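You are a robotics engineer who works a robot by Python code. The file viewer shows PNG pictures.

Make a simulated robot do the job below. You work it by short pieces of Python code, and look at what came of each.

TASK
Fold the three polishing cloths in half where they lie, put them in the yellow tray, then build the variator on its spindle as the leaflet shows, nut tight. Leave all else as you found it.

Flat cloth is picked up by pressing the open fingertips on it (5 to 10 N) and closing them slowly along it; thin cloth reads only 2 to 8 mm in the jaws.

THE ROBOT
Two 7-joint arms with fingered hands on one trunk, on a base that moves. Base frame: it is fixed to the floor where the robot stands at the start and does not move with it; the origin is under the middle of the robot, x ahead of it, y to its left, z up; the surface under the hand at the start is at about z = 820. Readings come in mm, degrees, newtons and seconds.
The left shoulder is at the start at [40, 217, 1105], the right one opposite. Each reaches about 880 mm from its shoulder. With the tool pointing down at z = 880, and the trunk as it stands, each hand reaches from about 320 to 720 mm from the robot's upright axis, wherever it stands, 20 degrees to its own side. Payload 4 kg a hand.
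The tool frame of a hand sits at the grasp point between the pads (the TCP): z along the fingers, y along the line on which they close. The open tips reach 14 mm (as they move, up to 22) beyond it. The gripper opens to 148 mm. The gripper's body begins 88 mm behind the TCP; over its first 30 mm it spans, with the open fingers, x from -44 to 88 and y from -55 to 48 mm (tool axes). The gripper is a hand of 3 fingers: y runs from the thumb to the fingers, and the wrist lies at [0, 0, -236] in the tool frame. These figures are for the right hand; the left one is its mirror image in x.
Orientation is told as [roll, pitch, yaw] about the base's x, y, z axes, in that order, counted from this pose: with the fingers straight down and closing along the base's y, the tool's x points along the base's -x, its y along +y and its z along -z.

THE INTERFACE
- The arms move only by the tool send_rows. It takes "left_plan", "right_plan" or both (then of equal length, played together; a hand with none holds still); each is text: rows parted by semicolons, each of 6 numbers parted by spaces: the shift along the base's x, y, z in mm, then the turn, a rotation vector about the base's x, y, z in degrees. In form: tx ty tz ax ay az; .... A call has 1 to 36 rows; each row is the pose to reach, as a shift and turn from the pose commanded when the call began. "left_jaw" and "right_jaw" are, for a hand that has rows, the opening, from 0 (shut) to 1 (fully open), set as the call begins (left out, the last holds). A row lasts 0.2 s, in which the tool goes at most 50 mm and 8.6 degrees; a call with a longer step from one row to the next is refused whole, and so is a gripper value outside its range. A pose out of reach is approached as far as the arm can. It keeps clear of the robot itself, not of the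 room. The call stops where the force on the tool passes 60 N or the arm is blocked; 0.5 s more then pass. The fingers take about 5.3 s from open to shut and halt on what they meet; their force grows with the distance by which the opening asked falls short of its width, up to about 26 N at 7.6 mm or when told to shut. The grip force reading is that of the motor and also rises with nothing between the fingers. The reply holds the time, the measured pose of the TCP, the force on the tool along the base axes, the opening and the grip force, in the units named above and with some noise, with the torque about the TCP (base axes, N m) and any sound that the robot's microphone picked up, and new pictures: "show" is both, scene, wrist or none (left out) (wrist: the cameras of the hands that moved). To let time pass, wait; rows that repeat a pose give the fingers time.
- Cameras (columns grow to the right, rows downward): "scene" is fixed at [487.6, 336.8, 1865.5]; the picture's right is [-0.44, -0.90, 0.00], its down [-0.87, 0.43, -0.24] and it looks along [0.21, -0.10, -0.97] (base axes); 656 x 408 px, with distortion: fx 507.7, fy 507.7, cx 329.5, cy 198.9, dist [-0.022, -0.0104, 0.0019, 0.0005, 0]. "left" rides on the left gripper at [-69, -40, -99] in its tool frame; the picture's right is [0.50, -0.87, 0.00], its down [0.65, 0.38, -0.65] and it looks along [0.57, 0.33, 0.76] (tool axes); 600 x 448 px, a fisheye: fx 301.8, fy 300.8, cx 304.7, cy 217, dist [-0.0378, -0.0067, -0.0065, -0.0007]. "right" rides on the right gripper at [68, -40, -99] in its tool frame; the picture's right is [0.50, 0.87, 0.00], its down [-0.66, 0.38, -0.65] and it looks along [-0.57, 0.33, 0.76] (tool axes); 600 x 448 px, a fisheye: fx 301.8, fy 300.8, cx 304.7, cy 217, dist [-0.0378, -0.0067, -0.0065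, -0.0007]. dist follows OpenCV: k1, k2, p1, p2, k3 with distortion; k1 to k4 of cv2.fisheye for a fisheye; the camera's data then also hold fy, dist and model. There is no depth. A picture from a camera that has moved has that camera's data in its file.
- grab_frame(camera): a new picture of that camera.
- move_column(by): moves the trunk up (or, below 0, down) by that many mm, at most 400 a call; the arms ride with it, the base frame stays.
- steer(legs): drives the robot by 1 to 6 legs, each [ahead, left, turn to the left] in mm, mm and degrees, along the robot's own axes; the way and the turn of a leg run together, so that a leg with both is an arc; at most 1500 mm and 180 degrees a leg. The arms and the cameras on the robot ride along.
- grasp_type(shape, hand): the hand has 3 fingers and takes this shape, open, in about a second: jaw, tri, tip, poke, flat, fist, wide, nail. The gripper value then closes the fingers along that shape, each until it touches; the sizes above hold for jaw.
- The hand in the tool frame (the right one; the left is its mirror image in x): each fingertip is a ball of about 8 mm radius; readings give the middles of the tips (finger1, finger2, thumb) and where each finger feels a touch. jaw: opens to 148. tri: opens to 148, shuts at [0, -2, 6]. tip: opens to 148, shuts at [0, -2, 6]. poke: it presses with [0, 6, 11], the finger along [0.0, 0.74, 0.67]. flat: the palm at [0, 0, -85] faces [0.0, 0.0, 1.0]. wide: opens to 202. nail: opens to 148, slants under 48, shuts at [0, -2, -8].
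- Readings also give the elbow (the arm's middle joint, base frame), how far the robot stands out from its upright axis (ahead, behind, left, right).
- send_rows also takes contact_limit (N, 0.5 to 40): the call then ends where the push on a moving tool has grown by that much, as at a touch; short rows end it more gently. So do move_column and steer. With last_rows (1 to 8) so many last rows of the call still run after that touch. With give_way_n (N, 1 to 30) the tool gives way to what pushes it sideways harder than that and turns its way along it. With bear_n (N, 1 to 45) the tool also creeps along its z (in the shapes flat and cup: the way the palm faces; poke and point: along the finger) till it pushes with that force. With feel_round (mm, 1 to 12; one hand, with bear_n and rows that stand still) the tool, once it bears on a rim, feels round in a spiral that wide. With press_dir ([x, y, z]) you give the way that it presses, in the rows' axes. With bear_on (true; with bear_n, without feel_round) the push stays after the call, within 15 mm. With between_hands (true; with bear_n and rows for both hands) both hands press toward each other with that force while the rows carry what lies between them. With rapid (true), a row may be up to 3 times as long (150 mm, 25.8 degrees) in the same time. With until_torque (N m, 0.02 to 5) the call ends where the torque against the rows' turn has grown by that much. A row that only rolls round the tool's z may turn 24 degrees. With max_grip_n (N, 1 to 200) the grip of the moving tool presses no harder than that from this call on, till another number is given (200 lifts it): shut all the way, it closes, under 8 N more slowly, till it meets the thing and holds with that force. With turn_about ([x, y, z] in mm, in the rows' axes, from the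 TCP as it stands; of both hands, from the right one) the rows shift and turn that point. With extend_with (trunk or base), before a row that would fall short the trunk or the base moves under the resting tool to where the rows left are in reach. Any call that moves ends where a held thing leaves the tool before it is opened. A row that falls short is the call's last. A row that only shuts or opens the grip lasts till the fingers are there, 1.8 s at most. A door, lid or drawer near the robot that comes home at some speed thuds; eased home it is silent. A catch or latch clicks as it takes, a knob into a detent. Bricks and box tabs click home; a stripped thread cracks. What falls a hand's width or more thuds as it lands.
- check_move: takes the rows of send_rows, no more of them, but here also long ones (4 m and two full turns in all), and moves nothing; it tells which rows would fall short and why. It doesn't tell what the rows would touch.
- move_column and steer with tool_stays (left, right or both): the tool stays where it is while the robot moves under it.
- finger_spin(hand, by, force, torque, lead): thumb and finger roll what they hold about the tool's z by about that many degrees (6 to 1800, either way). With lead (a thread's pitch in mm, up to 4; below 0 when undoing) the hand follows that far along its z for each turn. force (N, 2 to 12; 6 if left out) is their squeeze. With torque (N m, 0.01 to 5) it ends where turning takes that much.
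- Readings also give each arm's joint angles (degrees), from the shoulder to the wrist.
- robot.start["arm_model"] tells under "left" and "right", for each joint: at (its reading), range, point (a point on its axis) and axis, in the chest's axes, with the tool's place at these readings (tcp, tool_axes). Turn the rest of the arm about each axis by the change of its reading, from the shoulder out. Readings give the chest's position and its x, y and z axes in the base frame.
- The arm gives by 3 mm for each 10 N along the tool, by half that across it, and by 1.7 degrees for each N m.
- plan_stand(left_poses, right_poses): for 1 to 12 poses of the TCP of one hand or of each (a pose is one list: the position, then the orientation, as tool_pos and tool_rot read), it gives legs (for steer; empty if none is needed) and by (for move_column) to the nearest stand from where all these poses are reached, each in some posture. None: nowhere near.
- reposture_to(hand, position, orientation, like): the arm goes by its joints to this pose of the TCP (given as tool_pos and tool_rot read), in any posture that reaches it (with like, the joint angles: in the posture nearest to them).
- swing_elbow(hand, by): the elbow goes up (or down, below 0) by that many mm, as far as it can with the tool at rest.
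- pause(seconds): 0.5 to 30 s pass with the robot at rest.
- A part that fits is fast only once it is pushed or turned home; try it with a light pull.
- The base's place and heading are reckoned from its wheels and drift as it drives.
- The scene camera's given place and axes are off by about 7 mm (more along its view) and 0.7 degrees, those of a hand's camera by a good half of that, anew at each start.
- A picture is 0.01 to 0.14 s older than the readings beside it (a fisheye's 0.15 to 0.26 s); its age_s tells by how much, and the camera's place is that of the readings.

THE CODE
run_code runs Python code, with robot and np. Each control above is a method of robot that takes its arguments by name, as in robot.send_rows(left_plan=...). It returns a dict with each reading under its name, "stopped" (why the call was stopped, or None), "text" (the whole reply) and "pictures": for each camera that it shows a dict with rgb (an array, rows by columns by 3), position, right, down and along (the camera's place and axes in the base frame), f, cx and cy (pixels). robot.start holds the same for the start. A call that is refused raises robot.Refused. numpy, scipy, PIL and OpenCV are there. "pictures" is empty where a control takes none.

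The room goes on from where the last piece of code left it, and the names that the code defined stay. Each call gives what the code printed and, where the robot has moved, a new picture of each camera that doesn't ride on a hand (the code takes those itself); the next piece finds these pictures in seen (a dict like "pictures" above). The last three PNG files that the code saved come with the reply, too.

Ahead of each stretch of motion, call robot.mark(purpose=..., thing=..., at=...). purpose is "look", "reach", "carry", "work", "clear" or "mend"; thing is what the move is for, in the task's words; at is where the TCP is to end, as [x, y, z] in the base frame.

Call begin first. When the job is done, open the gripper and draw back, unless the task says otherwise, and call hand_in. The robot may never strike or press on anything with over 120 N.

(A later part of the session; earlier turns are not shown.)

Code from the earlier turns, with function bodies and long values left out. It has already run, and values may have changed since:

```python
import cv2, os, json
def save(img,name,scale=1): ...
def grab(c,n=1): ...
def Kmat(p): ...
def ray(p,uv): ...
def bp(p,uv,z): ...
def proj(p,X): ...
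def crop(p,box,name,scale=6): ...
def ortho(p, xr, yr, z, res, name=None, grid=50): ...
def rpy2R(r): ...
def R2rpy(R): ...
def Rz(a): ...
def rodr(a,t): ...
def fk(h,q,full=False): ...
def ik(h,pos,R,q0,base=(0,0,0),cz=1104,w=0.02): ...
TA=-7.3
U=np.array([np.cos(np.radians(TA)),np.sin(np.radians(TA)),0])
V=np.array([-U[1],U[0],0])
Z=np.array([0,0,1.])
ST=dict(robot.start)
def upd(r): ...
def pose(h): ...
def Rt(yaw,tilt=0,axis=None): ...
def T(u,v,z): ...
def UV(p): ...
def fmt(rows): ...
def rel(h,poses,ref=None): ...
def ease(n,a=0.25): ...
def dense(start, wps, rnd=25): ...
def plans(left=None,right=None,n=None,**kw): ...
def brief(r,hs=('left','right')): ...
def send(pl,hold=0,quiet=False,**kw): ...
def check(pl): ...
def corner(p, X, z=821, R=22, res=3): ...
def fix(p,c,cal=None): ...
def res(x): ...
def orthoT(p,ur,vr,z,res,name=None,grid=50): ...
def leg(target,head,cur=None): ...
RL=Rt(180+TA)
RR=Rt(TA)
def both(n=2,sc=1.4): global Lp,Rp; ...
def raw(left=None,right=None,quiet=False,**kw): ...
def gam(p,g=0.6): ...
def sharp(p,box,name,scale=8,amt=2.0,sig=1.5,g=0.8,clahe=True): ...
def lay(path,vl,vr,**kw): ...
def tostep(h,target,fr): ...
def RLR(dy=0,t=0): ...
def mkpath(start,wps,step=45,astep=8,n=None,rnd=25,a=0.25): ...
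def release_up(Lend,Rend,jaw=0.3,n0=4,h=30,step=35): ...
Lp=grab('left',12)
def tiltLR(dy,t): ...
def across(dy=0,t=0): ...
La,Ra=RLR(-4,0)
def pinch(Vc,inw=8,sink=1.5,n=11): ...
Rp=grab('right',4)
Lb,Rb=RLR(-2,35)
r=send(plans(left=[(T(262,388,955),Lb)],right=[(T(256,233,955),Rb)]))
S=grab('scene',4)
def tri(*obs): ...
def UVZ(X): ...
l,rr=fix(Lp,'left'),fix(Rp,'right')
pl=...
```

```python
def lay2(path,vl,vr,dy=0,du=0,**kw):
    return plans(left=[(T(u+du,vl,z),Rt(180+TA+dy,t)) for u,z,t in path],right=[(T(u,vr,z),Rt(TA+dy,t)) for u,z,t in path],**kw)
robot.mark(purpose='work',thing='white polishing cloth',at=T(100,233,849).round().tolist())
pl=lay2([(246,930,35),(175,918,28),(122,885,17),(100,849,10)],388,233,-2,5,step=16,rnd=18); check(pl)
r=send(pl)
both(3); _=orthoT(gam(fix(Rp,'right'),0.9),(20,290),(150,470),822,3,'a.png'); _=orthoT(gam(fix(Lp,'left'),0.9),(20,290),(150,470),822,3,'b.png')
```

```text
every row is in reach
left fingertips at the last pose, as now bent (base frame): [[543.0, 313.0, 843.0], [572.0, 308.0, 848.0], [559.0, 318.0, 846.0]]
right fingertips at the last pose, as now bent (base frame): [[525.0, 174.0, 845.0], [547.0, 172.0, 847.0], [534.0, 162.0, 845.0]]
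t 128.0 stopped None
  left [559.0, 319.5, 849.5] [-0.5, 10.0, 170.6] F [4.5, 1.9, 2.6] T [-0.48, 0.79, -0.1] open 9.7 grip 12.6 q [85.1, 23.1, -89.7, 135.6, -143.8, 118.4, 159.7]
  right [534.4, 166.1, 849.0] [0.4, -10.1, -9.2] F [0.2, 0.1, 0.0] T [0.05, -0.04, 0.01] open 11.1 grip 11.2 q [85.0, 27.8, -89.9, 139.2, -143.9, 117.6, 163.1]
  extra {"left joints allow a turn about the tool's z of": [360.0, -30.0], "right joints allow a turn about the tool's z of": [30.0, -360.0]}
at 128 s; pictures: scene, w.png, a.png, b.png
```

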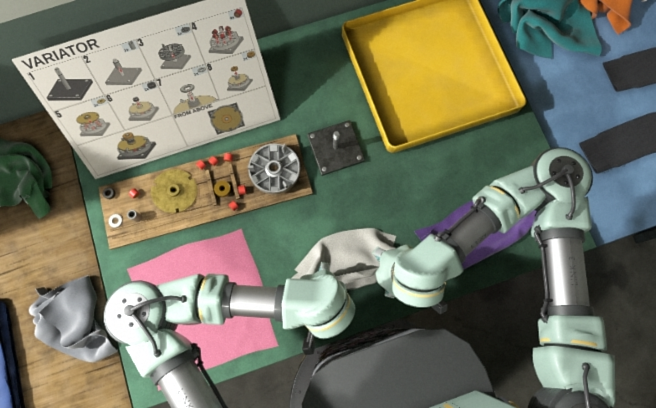

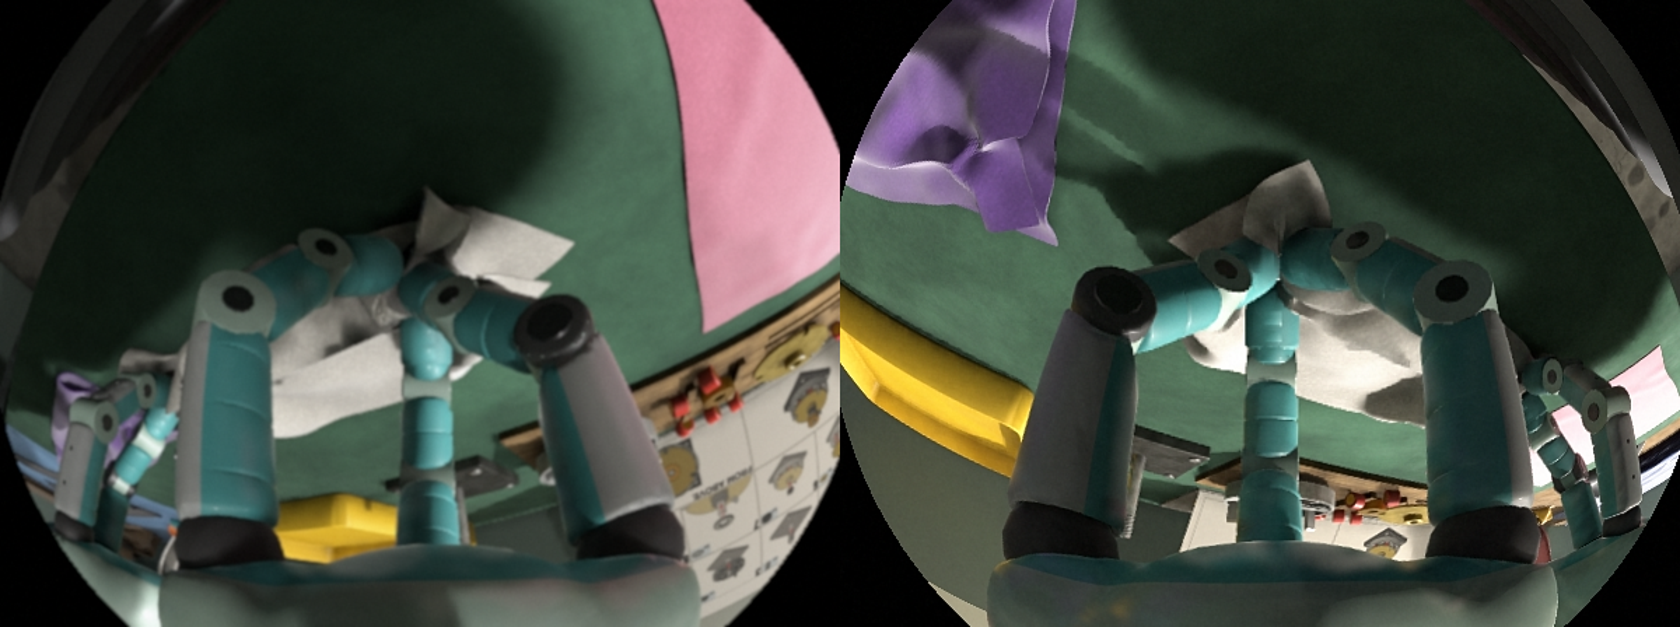

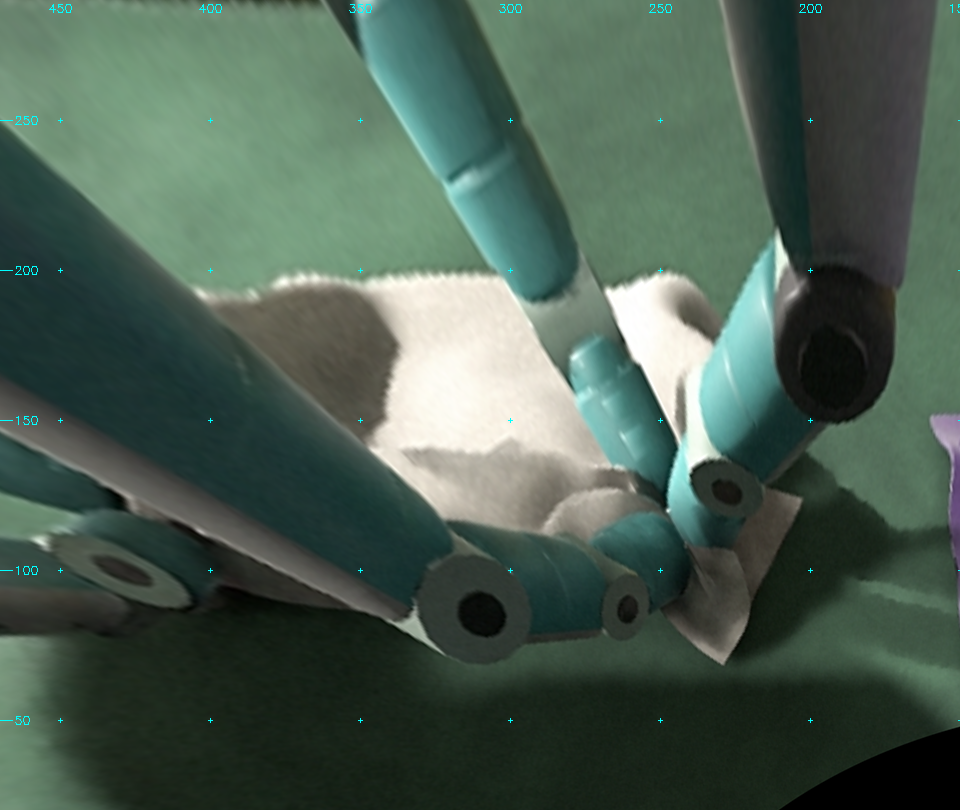

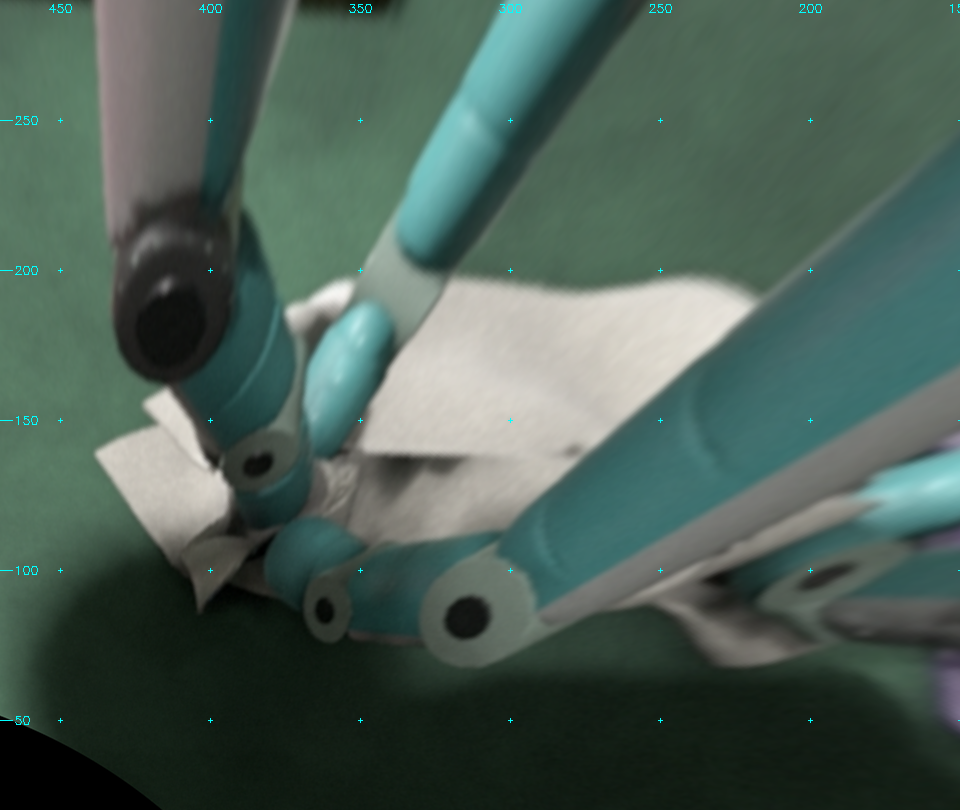

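```python
robot.mark(purpose='mend',thing='white polishing cloth',at=T(100,220,836).round().tolist())
La,Ra=RLR(-2,0)
r=send(plans(left=[(T(103,389,834),La)],right=[(T(98,232,834),Ra)],n=4))
f=[min(1,(i+1)/8) for i in range(9)]
r=raw(left=[V*14*t for t in f],right=[-V*14*t for t in f],left_jaw=0.36,right_jaw=0.36)
r=send(plans(left=[(pose('left')[0]+Z*35,None),(T(170,425,950),RL)],right=[(pose('right')[0]+Z*35,None),(T(170,200,950),RR)],step=35,a=0.35),left_jaw=0.31,right_jaw=0.31)
both(4); _=orthoT(gam(fix(Rp,'right'),1),(20,290),(150,470),823,3,'a.png'); _=orthoT(gam(fix(Lp,'left'),1),(20,290),(150,470),823,3,'b.png')
```

```text
t 129.3 stopped None
  left [557.0, 320.2, 835.0] [0.1, 0.0, 171.1] F [5.5, 1.4, 5.5] T [-0.54, 0.82, -0.02] open 9.4 grip 12.4 q [81.9, 24.8, -87.8, 128.2, -134.7, 114.5, 153.5]
  right [533.0, 166.8, 836.1] [0.4, -0.3, -9.5] F [1.4, 0.3, 4.5] T [0.13, -0.07, 0.0] open 11.2 grip 11.8 q [81.5, 29.3, -87.2, 131.6, -135.0, 114.6, 156.1]
  extra {"left joints allow a turn about the tool's z of": [350.0, -40.0], "right joints allow a turn about the tool's z of": [40.0, -350.0]}
t 131.8 stopped None
  left [557.9, 334.9, 835.2] [0.2, 0.1, 171.0] F [3.1, 2.4, 6.6] T [-0.64, 0.83, -0.09] open 53.3 grip 0.1 q [81.9, 27.5, -87.8, 129.5, -134.5, 114.0, 152.3]
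  right [529.6, 153.2, 836.0] [0.4, -0.3, -9.3] F [-2.2, 1.6, 5.3] T [0.05, -0.13, 0.07] open 52.6 grip 0.0 q [81.4, 31.9, -87.3, 132.8, -134.9, 114.2, 154.8]
  extra {"left joints allow a turn about the tool's z of": [350.0, -40.0], "right joints allow a turn about the tool's z of": [40.0, -350.0]}
t 133.5 stopped None
  left [629.4, 347.7, 948.9] [-0.3, -0.1, 172.4] F [4.7, 2.5, 1.9] T [-0.54, 0.77, -0.03] open 45.8 grip 0.1 q [96.5, 30.0, -82.6, 115.5, -121.5, 120.3, 135.1]
  right [600.9, 123.8, 948.1] [-0.2, 0.3, -7.7] F [-0.5, -0.2, -0.5] T [0.04, -0.09, 0.01] open 45.1 grip 0.1 q [96.7, 33.6, -83.0, 116.8, -121.1, 120.1, 133.6]
  extra {"left joints allow a turn about the tool's z of": [310.0, -60.0], "right joints allow a turn about the tool's z of": [70.0, -310.0]}
at 134 s; pictures: scene, w.png, a.png, b.png
```

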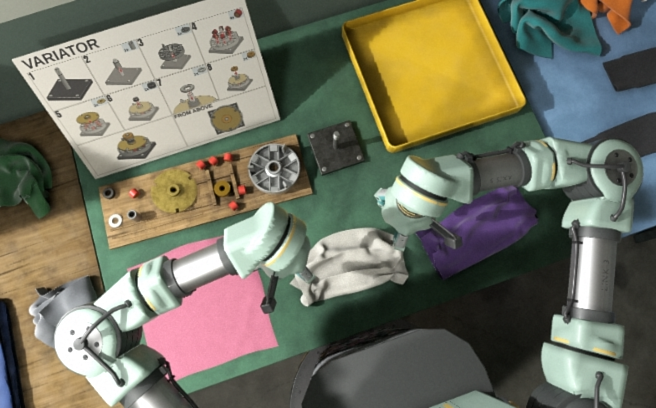

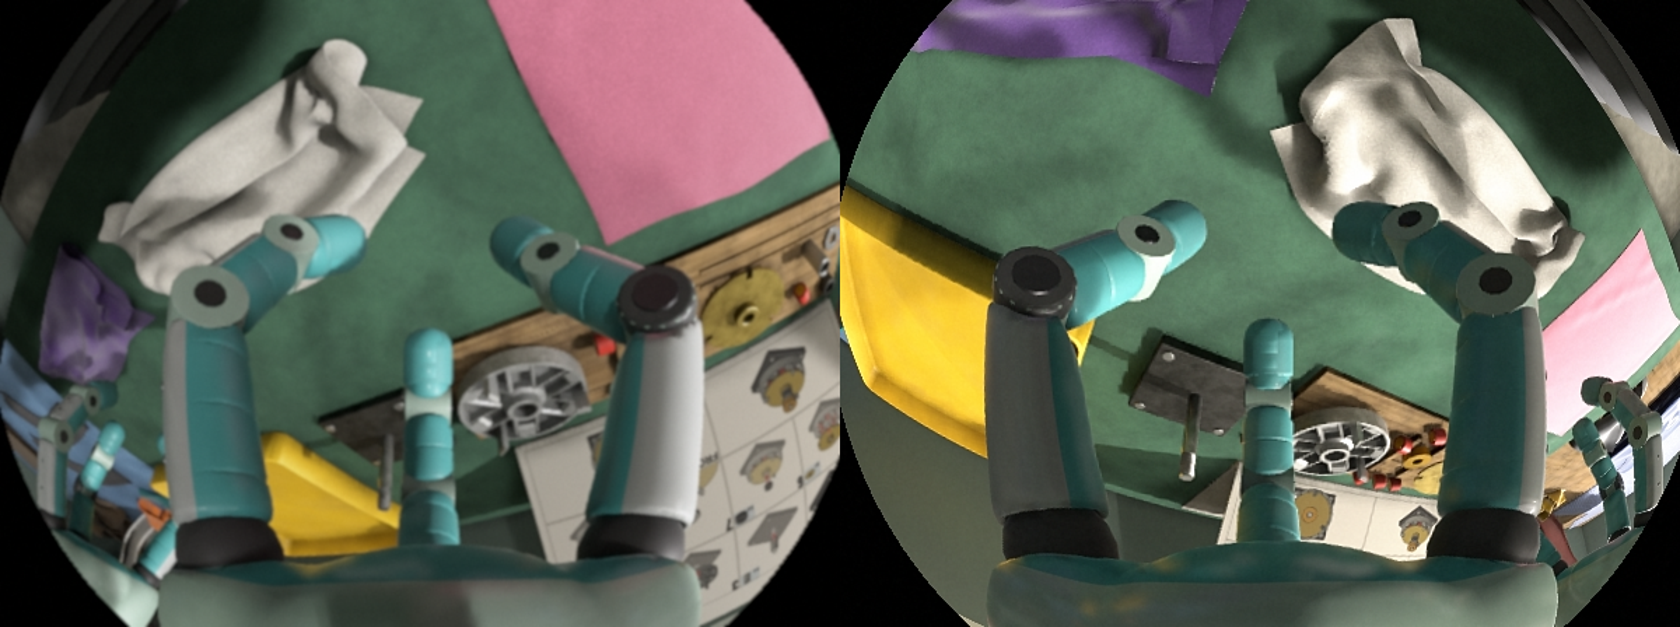

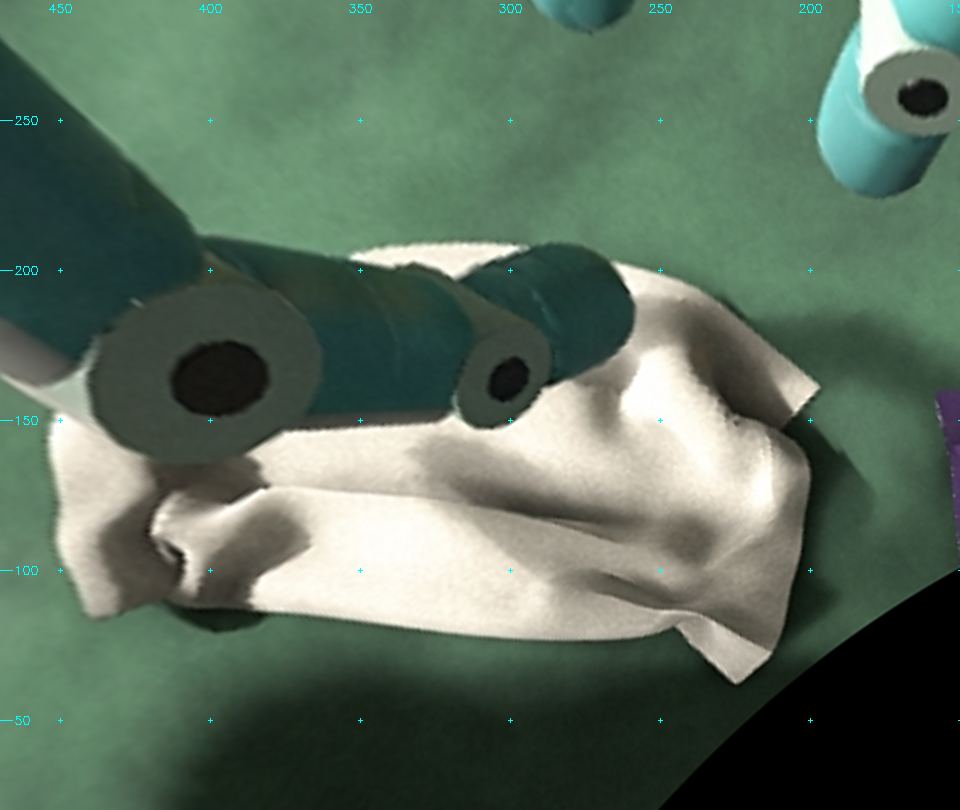

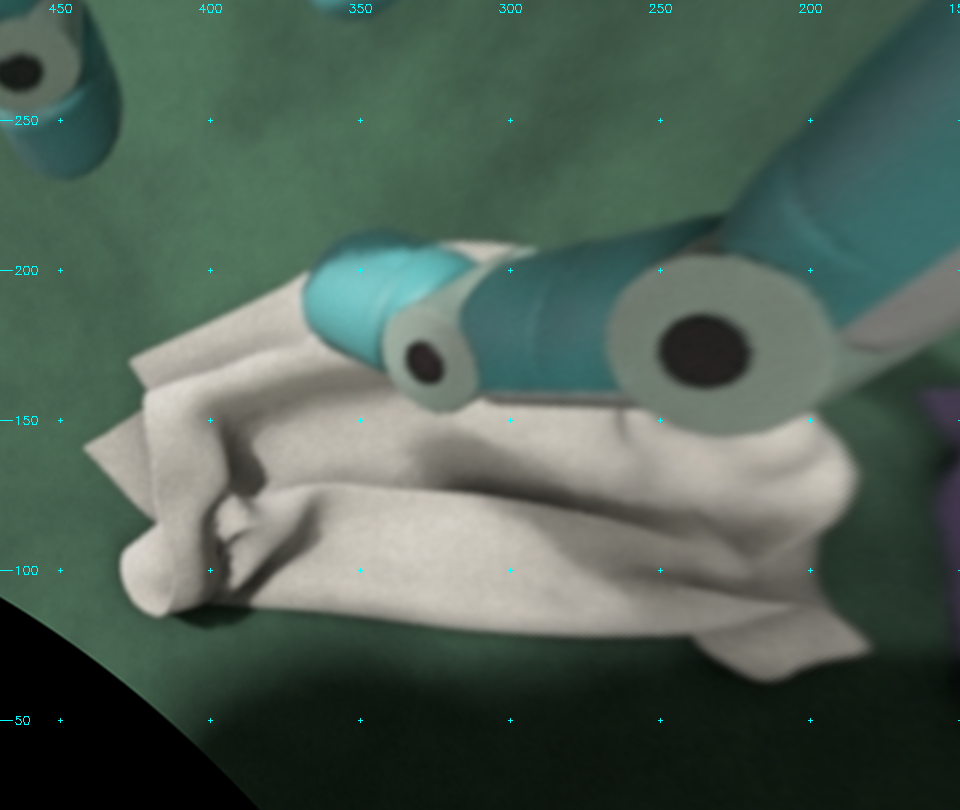

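```python
def Rf(h,dy=0,tin=0,tf=0):
    # thumb outward; tin>0 raises the thumb, tf>0 points the fingers ahead
    s=1 if h=='right' else -1
    R=Rt((0 if h=='right' else 180)+TA+dy,s*tin,Rz(dy)@U)
    return rodr(Rz(dy)@V,np.radians(-tf))@R
def tcp_for(h,R,pn,pf,z):
    # TCP such that the two fingers stand at pn, pf (u,v); returns position, jaw value
    pn,pf=np.array(pn,float),np.array(pf,float); r=np.linalg.norm(pf-pn)/1.732
    mid=T(*(pn+pf)/2,z)
    return mid-R@np.array([0,r/2,6.]), (r-8)*2/148
robot.mark(purpose='mend',thing='white polishing cloth',at=T(128,193,836).round().tolist())
La,Ra=Rf('left',0,10,-2),Rf('right',4,10,-2)
pL,jL=tcp_for('left',La,(100,409),(171,410),826); pR,jR=tcp_for('right',Ra,(95,216),(162,211),826)
print(UVZ(pL),jL,UVZ(pR),jR)
r=send(plans(left=[(pL+Z*40,La),(pL+Z*14,La)],right=[(pR+Z*40,Ra),(pR+Z*14,Ra)],step=28,rnd=15,a=0.45),left_jaw=jL,right_jaw=jR)
both(3)
```

```text
[135.8 428.6 835.5] 0.4459072615965525 [130.1 195.5 835.3] 0.4160969050696219
t 135.3 stopped None
  left [595.1, 356.2, 849.0] [-9.8, -1.8, 172.6] F [4.4, 2.7, 2.8] T [-0.64, 0.71, 0.12] open 65.7 grip 0.0 q [88.7, 25.1, -93.0, 120.4, -131.3, 120.1, 144.2]
  right [559.1, 125.8, 849.0] [-10.3, 1.9, -3.1] F [-0.2, -1.1, 0.4] T [0.2, -0.03, 0.02] open 61.0 grip 0.1 q [89.4, 28.4, -94.0, 124.0, -131.8, 119.7, 140.7]
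  extra {"left joints allow a turn about the tool's z of": [330.0, -50.0], "right joints allow a turn about the tool's z of": [60.0, -330.0]}
at 135 s; pictures: scene, w.png
```

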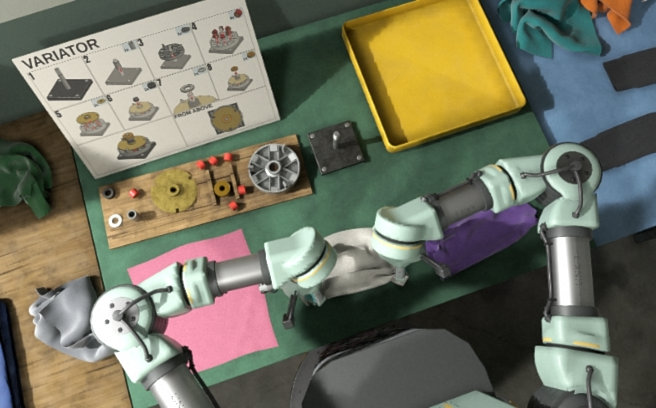

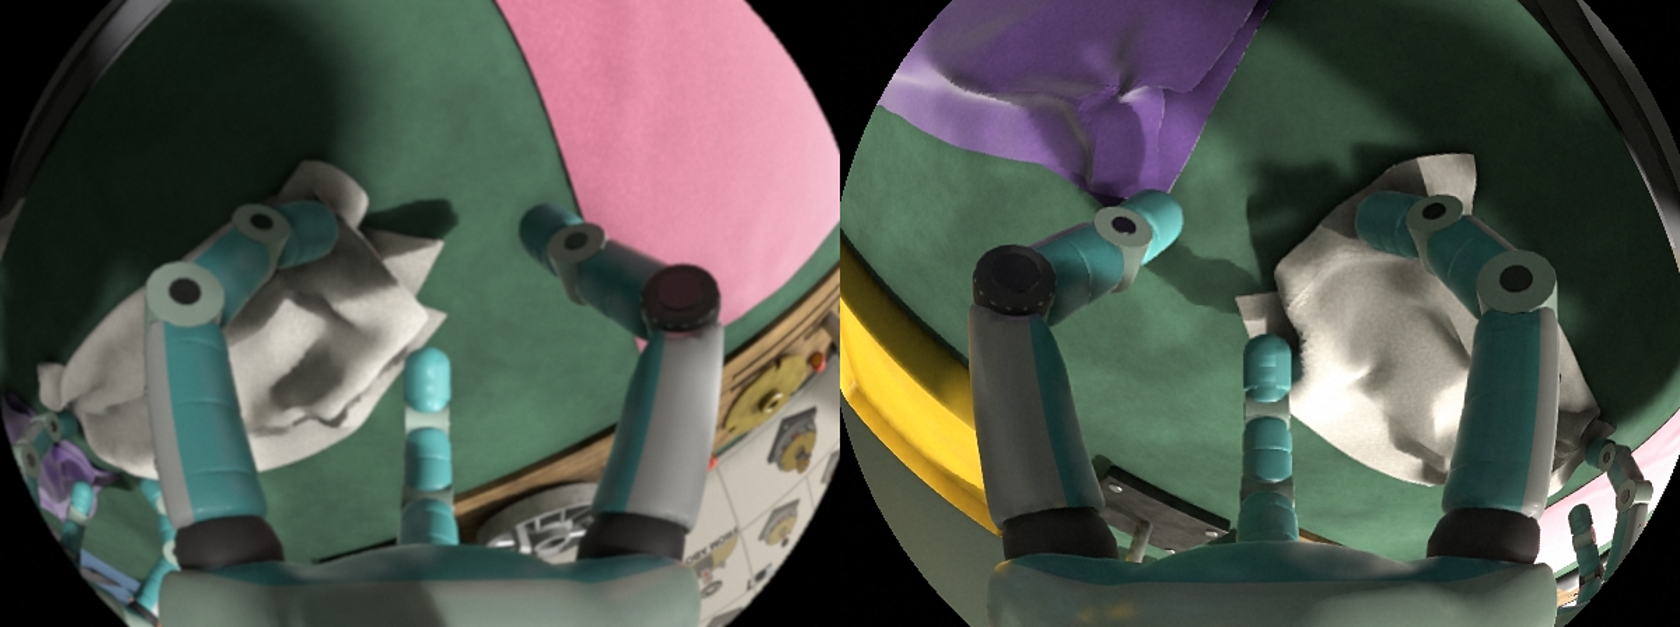

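```python
def tips(h):
    p,R=pose(h); return np.array([p+R@np.array(t) for t in ST[h+'_fingertips']])
def overlay(p,c,pts,box,name=None,scale=4,g=0.8):
    im=cv2.resize(gam(p,g)['rgb'].astype(np.uint8)[box[1]:box[3],box[0]:box[2]],None,fx=scale,fy=scale,interpolation=cv2.INTER_CUBIC)
    for uv in proj(fix(p,c),np.array(pts).reshape(-1,3)):
        cv2.drawMarker(im,(int((uv[0]-box[0]+.5)*scale),int((uv[1]-box[1]+.5)*scale)),(255,0,0),0,12,1)
    if name: save(im,name)
    return im
def land(h,z=822): t=tips(h); t[:,2]=z; return t
save(np.hstack([overlay(Lp,'left',land('left'),(190,100,420,320),scale=3.6),overlay(Rp,'right',land('right'),(220,100,450,320),scale=3.6)]),'a.png')
```

```text
at 135 s; pictures: a.png
```

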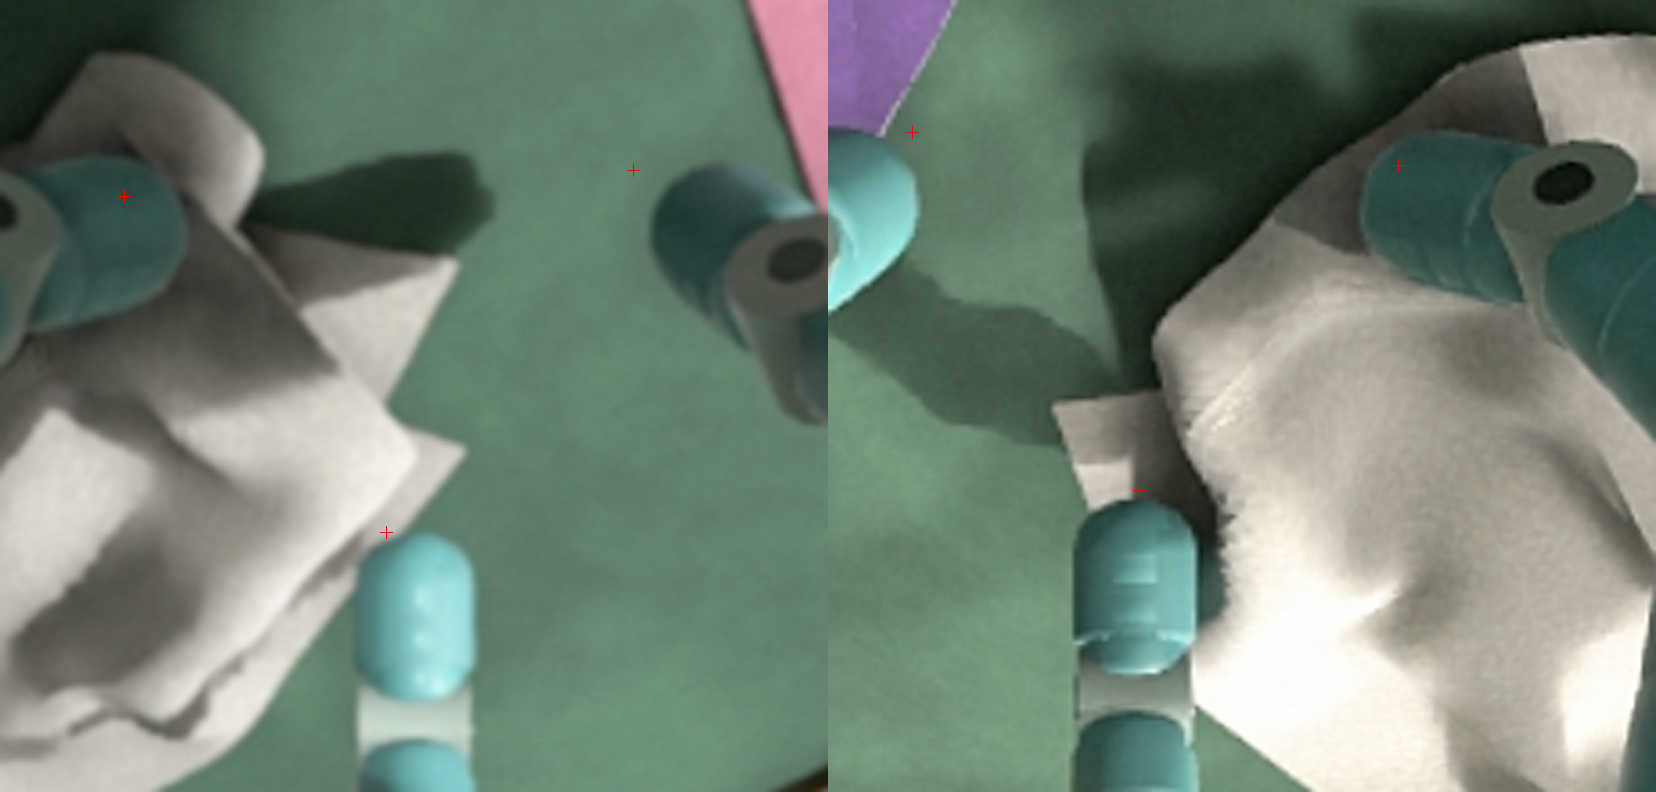

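```python
r=raw(left=tostep('left',pL-U*3.5+Z*0.5,(0.5,0.85,1)),right=tostep('right',pR+Z*0.5,(0.5,0.85,1)))
f=[min(1,(i+1)/10) for i in range(12)]
r=raw(left=[(U*22+V*17+Z*1.5)*t for t in f],right=[(U*23-V*16+Z*1.5)*t for t in f],left_jaw=0.81,right_jaw=0.8)
print(UV(tips('left')).round(0),UV(tips('right')).round(0))
both(3)
```

```text
t 136.4 stopped None
  left [591.9, 355.5, 839.5] [-9.5, -1.5, 172.6] F [6.3, 2.1, 10.0] T [-0.74, 0.76, 0.11] open 65.4 grip 0.0 q [87.4, 25.1, -93.4, 120.9, -132.6, 119.3, 145.2]
  right [560.6, 125.6, 838.7] [-10.0, 1.4, -3.0] F [-0.5, -0.1, 7.7] T [0.2, -0.24, 0.02] open 61.2 grip 0.1 q [88.1, 28.6, -94.7, 123.8, -133.2, 118.6, 141.0]
  extra {'right_touch': [None, [-30.7, 22.8, 14.2], None], "left joints allow a turn about the tool's z of": [330.0, -50.0], "right joints allow a turn about the tool's z of": [50.0, -330.0]}
t 139.5 stopped None
  left [616.2, 368.3, 841.5] [-9.3, -0.9, 172.6] F [4.8, -1.0, 8.8] T [-0.98, 0.27, -0.07] open 119.1 grip 0.1 q [88.5, 27.6, -94.1, 118.1, -132.4, 117.8, 140.7]
  right [583.0, 109.3, 841.3] [-9.3, 0.5, -2.4] F [-0.1, 4.1, 8.7] T [0.57, -0.72, 0.3] open 117.2 grip 0.0 q [89.2, 31.1, -95.1, 120.6, -133.0, 116.6, 135.8]
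  extra {'left_mean force': [5.14, -1.09, 8.41], 'left_touch': [None, [58.8, 39.0, 14.6], None], 'right_mean force': [0.67, 4.08, 8.33], 'right_touch': [None, [-57.2, 38.6, 14.8], None], "left joints allow a turn about the tool's z of": [330.0, -50.0], "right joints allow a turn about the tool's z of": [60.0, -320.0]}
[[ 98. 411.]
 [213. 412.]
 [156. 511.]] [[ 95. 210.]
 [209. 219.]
 [161. 116.]]
at 139 s; pictures: scene, w.png
```

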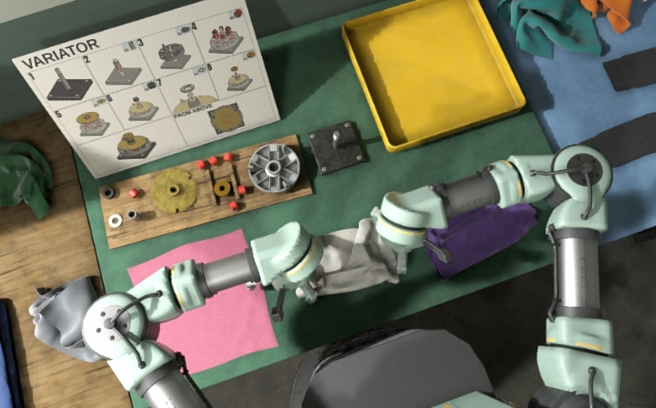

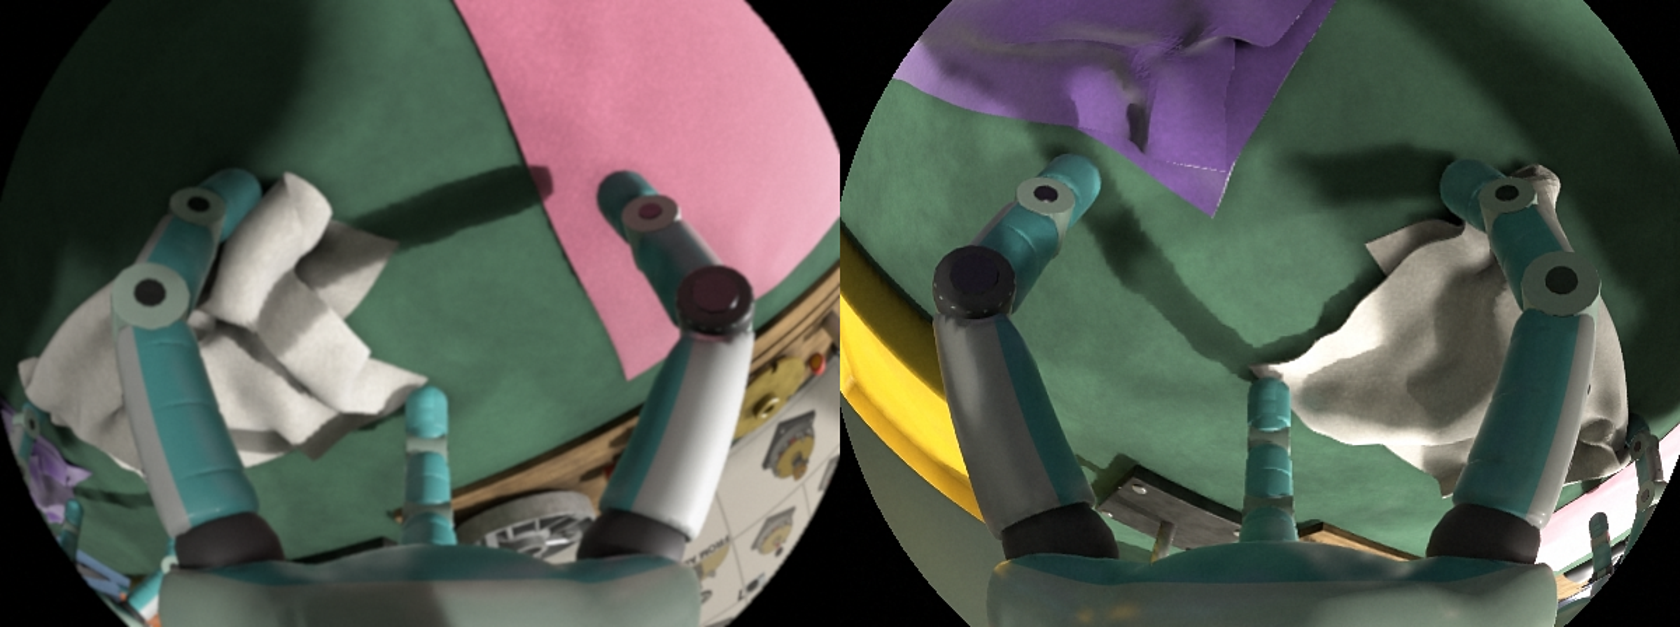

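```python
f=(0.2,0.4,0.6,0.8,1)
r=raw(left=[(U*28+V*17)*t for t in f],right=[(U*28-V*17)*t for t in f])
print(UV(tips('left')).round(0),UV(tips('right')).round(0))
La,Ra=Rf('left',-30),Rf('right',30)
r=send(plans(left=[(pose('left')[0]+Z*35,None),(T(215,415,925),La)],right=[(pose('right')[0]+Z*35,None),(T(215,215,925),Ra)],step=30,a=0.35,n=10),left_jaw=0.29,right_jaw=0.29)
both(4); _=orthoT(gam(fix(Rp,'right'),1),(40,300),(150,470),822,3,'a.png'); _=orthoT(gam(fix(Lp,'left'),1),(40,300),(150,470),822,3,'b.png')
```

```text
t 141.1 stopped None
  left [643.1, 382.5, 841.6] [-9.3, -1.2, 172.2] F [-1.2, 1.8, 12.0] T [-0.97, 0.32, -0.14] open 118.2 grip 0.0 q [89.3, 29.6, -95.1, 113.1, -131.5, 116.2, 134.3]
  right [604.4, 88.3, 841.8] [-9.4, 1.0, -2.3] F [-6.1, 2.2, 9.1] T [0.35, -0.53, 0.31] open 114.2 grip 0.1 q [90.0, 33.0, -96.1, 115.5, -131.9, 115.1, 129.4]
  extra {'left_touch': [None, [57.8, 36.1, 15.4], None], 'right_touch': [None, [-53.7, 35.7, 14.2], None], "left joints allow a turn about the tool's z of": [320.0, -60.0], "right joints allow a turn about the tool's z of": [70.0, -310.0]}
[[122. 429.]
 [237. 432.]
 [181. 529.]] [[118. 192.]
 [229. 197.]
 [186.  98.]]
t 143.6 stopped None
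  left [674.2, 333.4, 921.6] [-0.7, -0.9, 143.2] F [4.8, 2.9, 1.8] T [-0.59, 0.81, 0.0] open 44.2 grip 0.1 q [97.8, 26.7, -90.7, 104.9, -119.4, 112.3, 101.9]
  right [648.3, 131.6, 920.3] [-0.9, 1.1, 22.1] F [-1.2, -0.3, 0.0] T [0.05, -0.2, 0.01] open 43.3 grip 0.1 q [97.9, 29.3, -91.1, 106.0, -119.5, 112.4, 100.6]
  extra {"left joints allow a turn about the tool's z of": [280.0, -100.0], "right joints allow a turn about the tool's z of": [100.0, -280.0]}
at 144 s; pictures: scene, w.png, a.png, b.png
```

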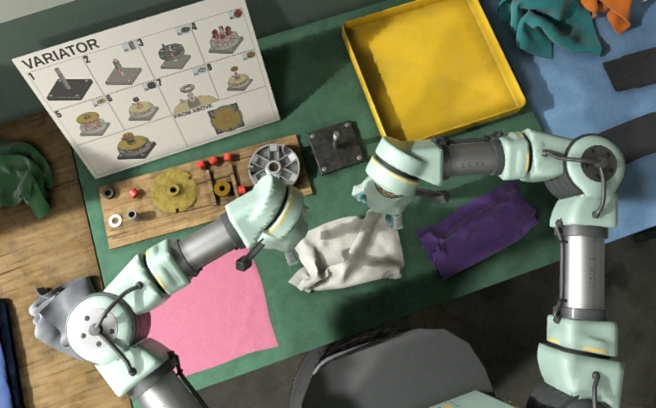

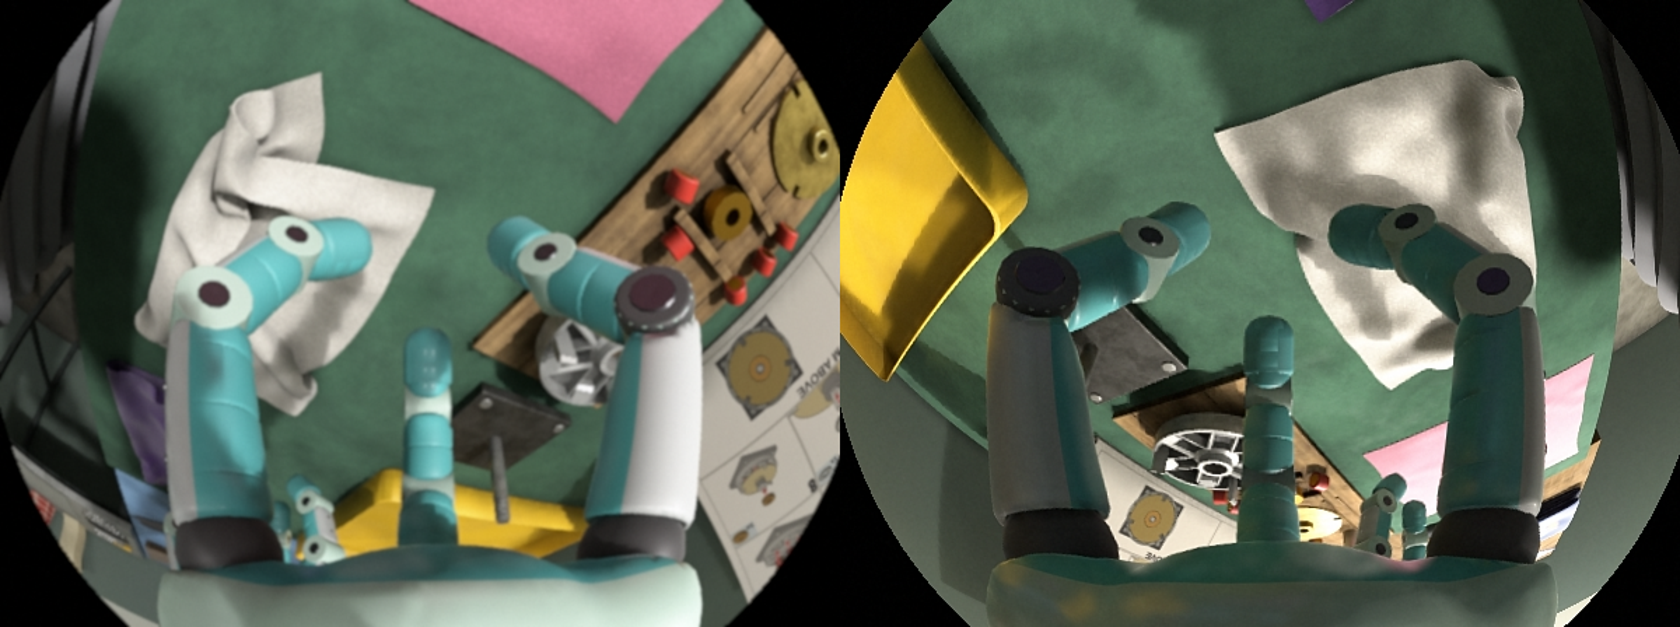

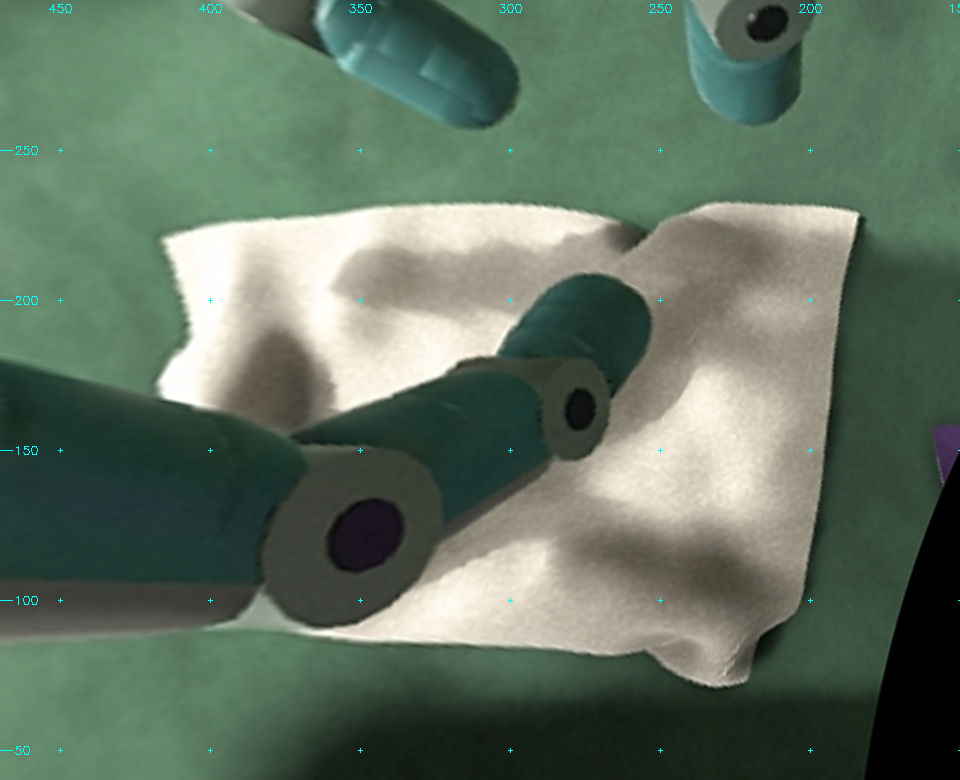

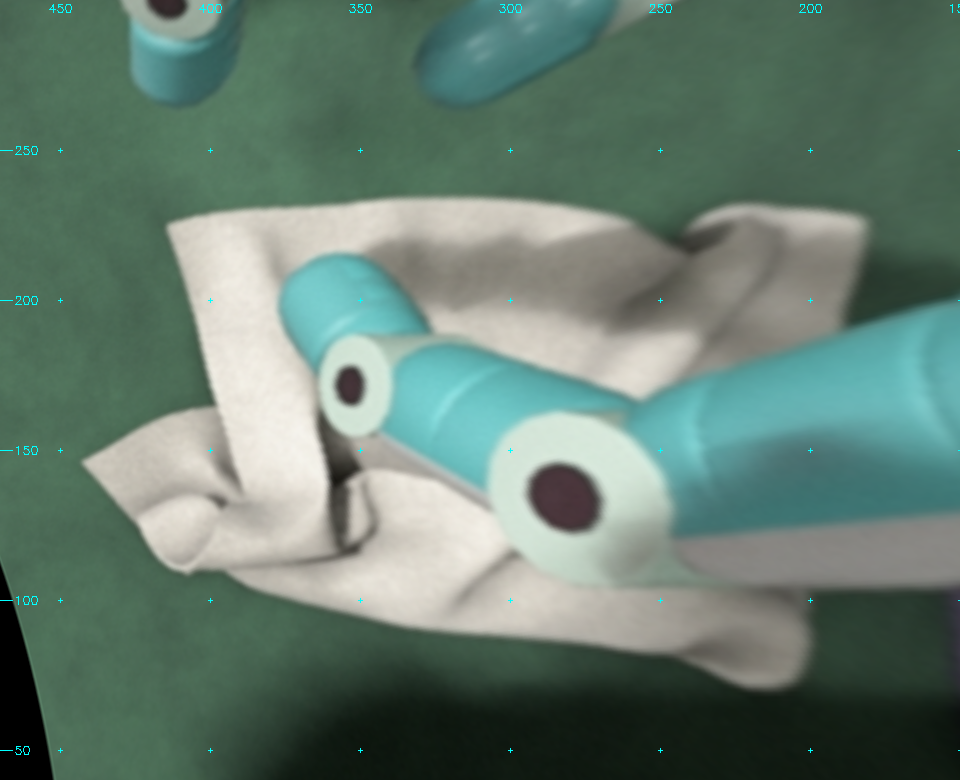

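```python
def camtool(c,p):
    P_,R=pose(c); q=dict(fix(p,c)); q['position']=R.T@(q['position']-P_)
    for k in('right','down','along'): q[k]=R.T@q[k]
    return q
q=camtool('right',Rp)
def onplane(q,uv,x):
    d=ray(q,uv)[0]; o=q['position']; return o+d*(x-o[0])/d[0]
for nm,pip,dip in[('148',(107.5,197.5),(123.5,128.5)),('61',(123.5,198),(203,161)),('44',(140,202),(222,169)),('30',(157,204),(234,174)),('10',(191,208),(266,191))]:
    print(nm,onplane(q,pip,10).round(0),onplane(q,dip,8).round(0))
```

```text
148 [ 10. -64. -47.] [  8. -78. -13.]
61 [ 10. -60. -45.] [  8. -45. -12.]
44 [ 10. -56. -44.] [  8. -37. -12.]
30 [ 10. -51. -42.] [  8. -33. -11.]
10 [ 10. -42. -38.] [  8. -20. -13.]
at 144 s; pictures: none, as the robot has not moved
```

```python
def corner_tcp(c,e_in,s_in,r=28,m=7):
    # c corner, e_in along the held edge (inward), s_in along the side edge (inward)
    e=np.array(e_in,float); e/=np.linalg.norm(e); s=np.array(s_in,float); s/=np.linalg.norm(s)
    return np.array(c)+e*(r+m)+s*(0.866*r+m)
def pinch1(h,shift=(0,0,0),sink=2,n=11,g=12):
    f=[min(1,(i+1)/7) for i in range(n)]; gg=[min(1,(i+1)/4) for i in range(n)]
    r=raw(**{h:[np.array(shift)*t-Z*sink*s for t,s in zip(f,gg)]},**{h+'_jaw':0},max_grip_n=g); print(ST[h+'_fingertips']); return r
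cL=corner_tcp((224,414),(0.14,-0.99),(-0.97,-0.22)); cR=corner_tcp((229,184),(0.06,1),(-0.99,0.13)); print(cL,cR)
La,Ra=Rf('left',10),Rf('right',-3)
robot.mark(purpose='mend',thing='white polishing cloth',at=T(*cR,835).round().tolist())
r=send(plans(left=[(T(*cL,870),La),(T(*cL,849),La)],right=[(T(*cR,870),Ra),(T(*cR,849),Ra)],step=25,rnd=12,a=0.4),left_jaw=0.27,right_jaw=0.27)
both(3); save(np.hstack([overlay(Lp,'left',land('left'),(190,100,420,320),scale=3.6),overlay(Rp,'right',land('right'),(200,100,430,320),scale=3.6)]),'a.png')
```

```text
[198.42670061 372.43316463] [200.11420223 223.0055167 ]
t 145.8 stopped None
  left [649.6, 291.7, 849.1] [-0.3, 0.1, -177.4] F [4.5, 2.0, 2.5] T [-0.47, 0.73, 0.0] open 39.9 grip 0.1 q [85.2, 21.4, -87.1, 107.1, -131.6, 113.2, 148.1]
  right [632.4, 143.7, 849.3] [0.1, 0.1, -10.5] F [0.1, -0.5, 0.1] T [0.09, 0.0, 0.01] open 39.6 grip 0.1 q [85.8, 29.6, -87.8, 110.8, -129.7, 111.2, 138.2]
  extra {"left joints allow a turn about the tool's z of": [330.0, -50.0], "right joints allow a turn about the tool's z of": [60.0, -320.0]}
at 146 s; pictures: scene, w.png, a.png
```

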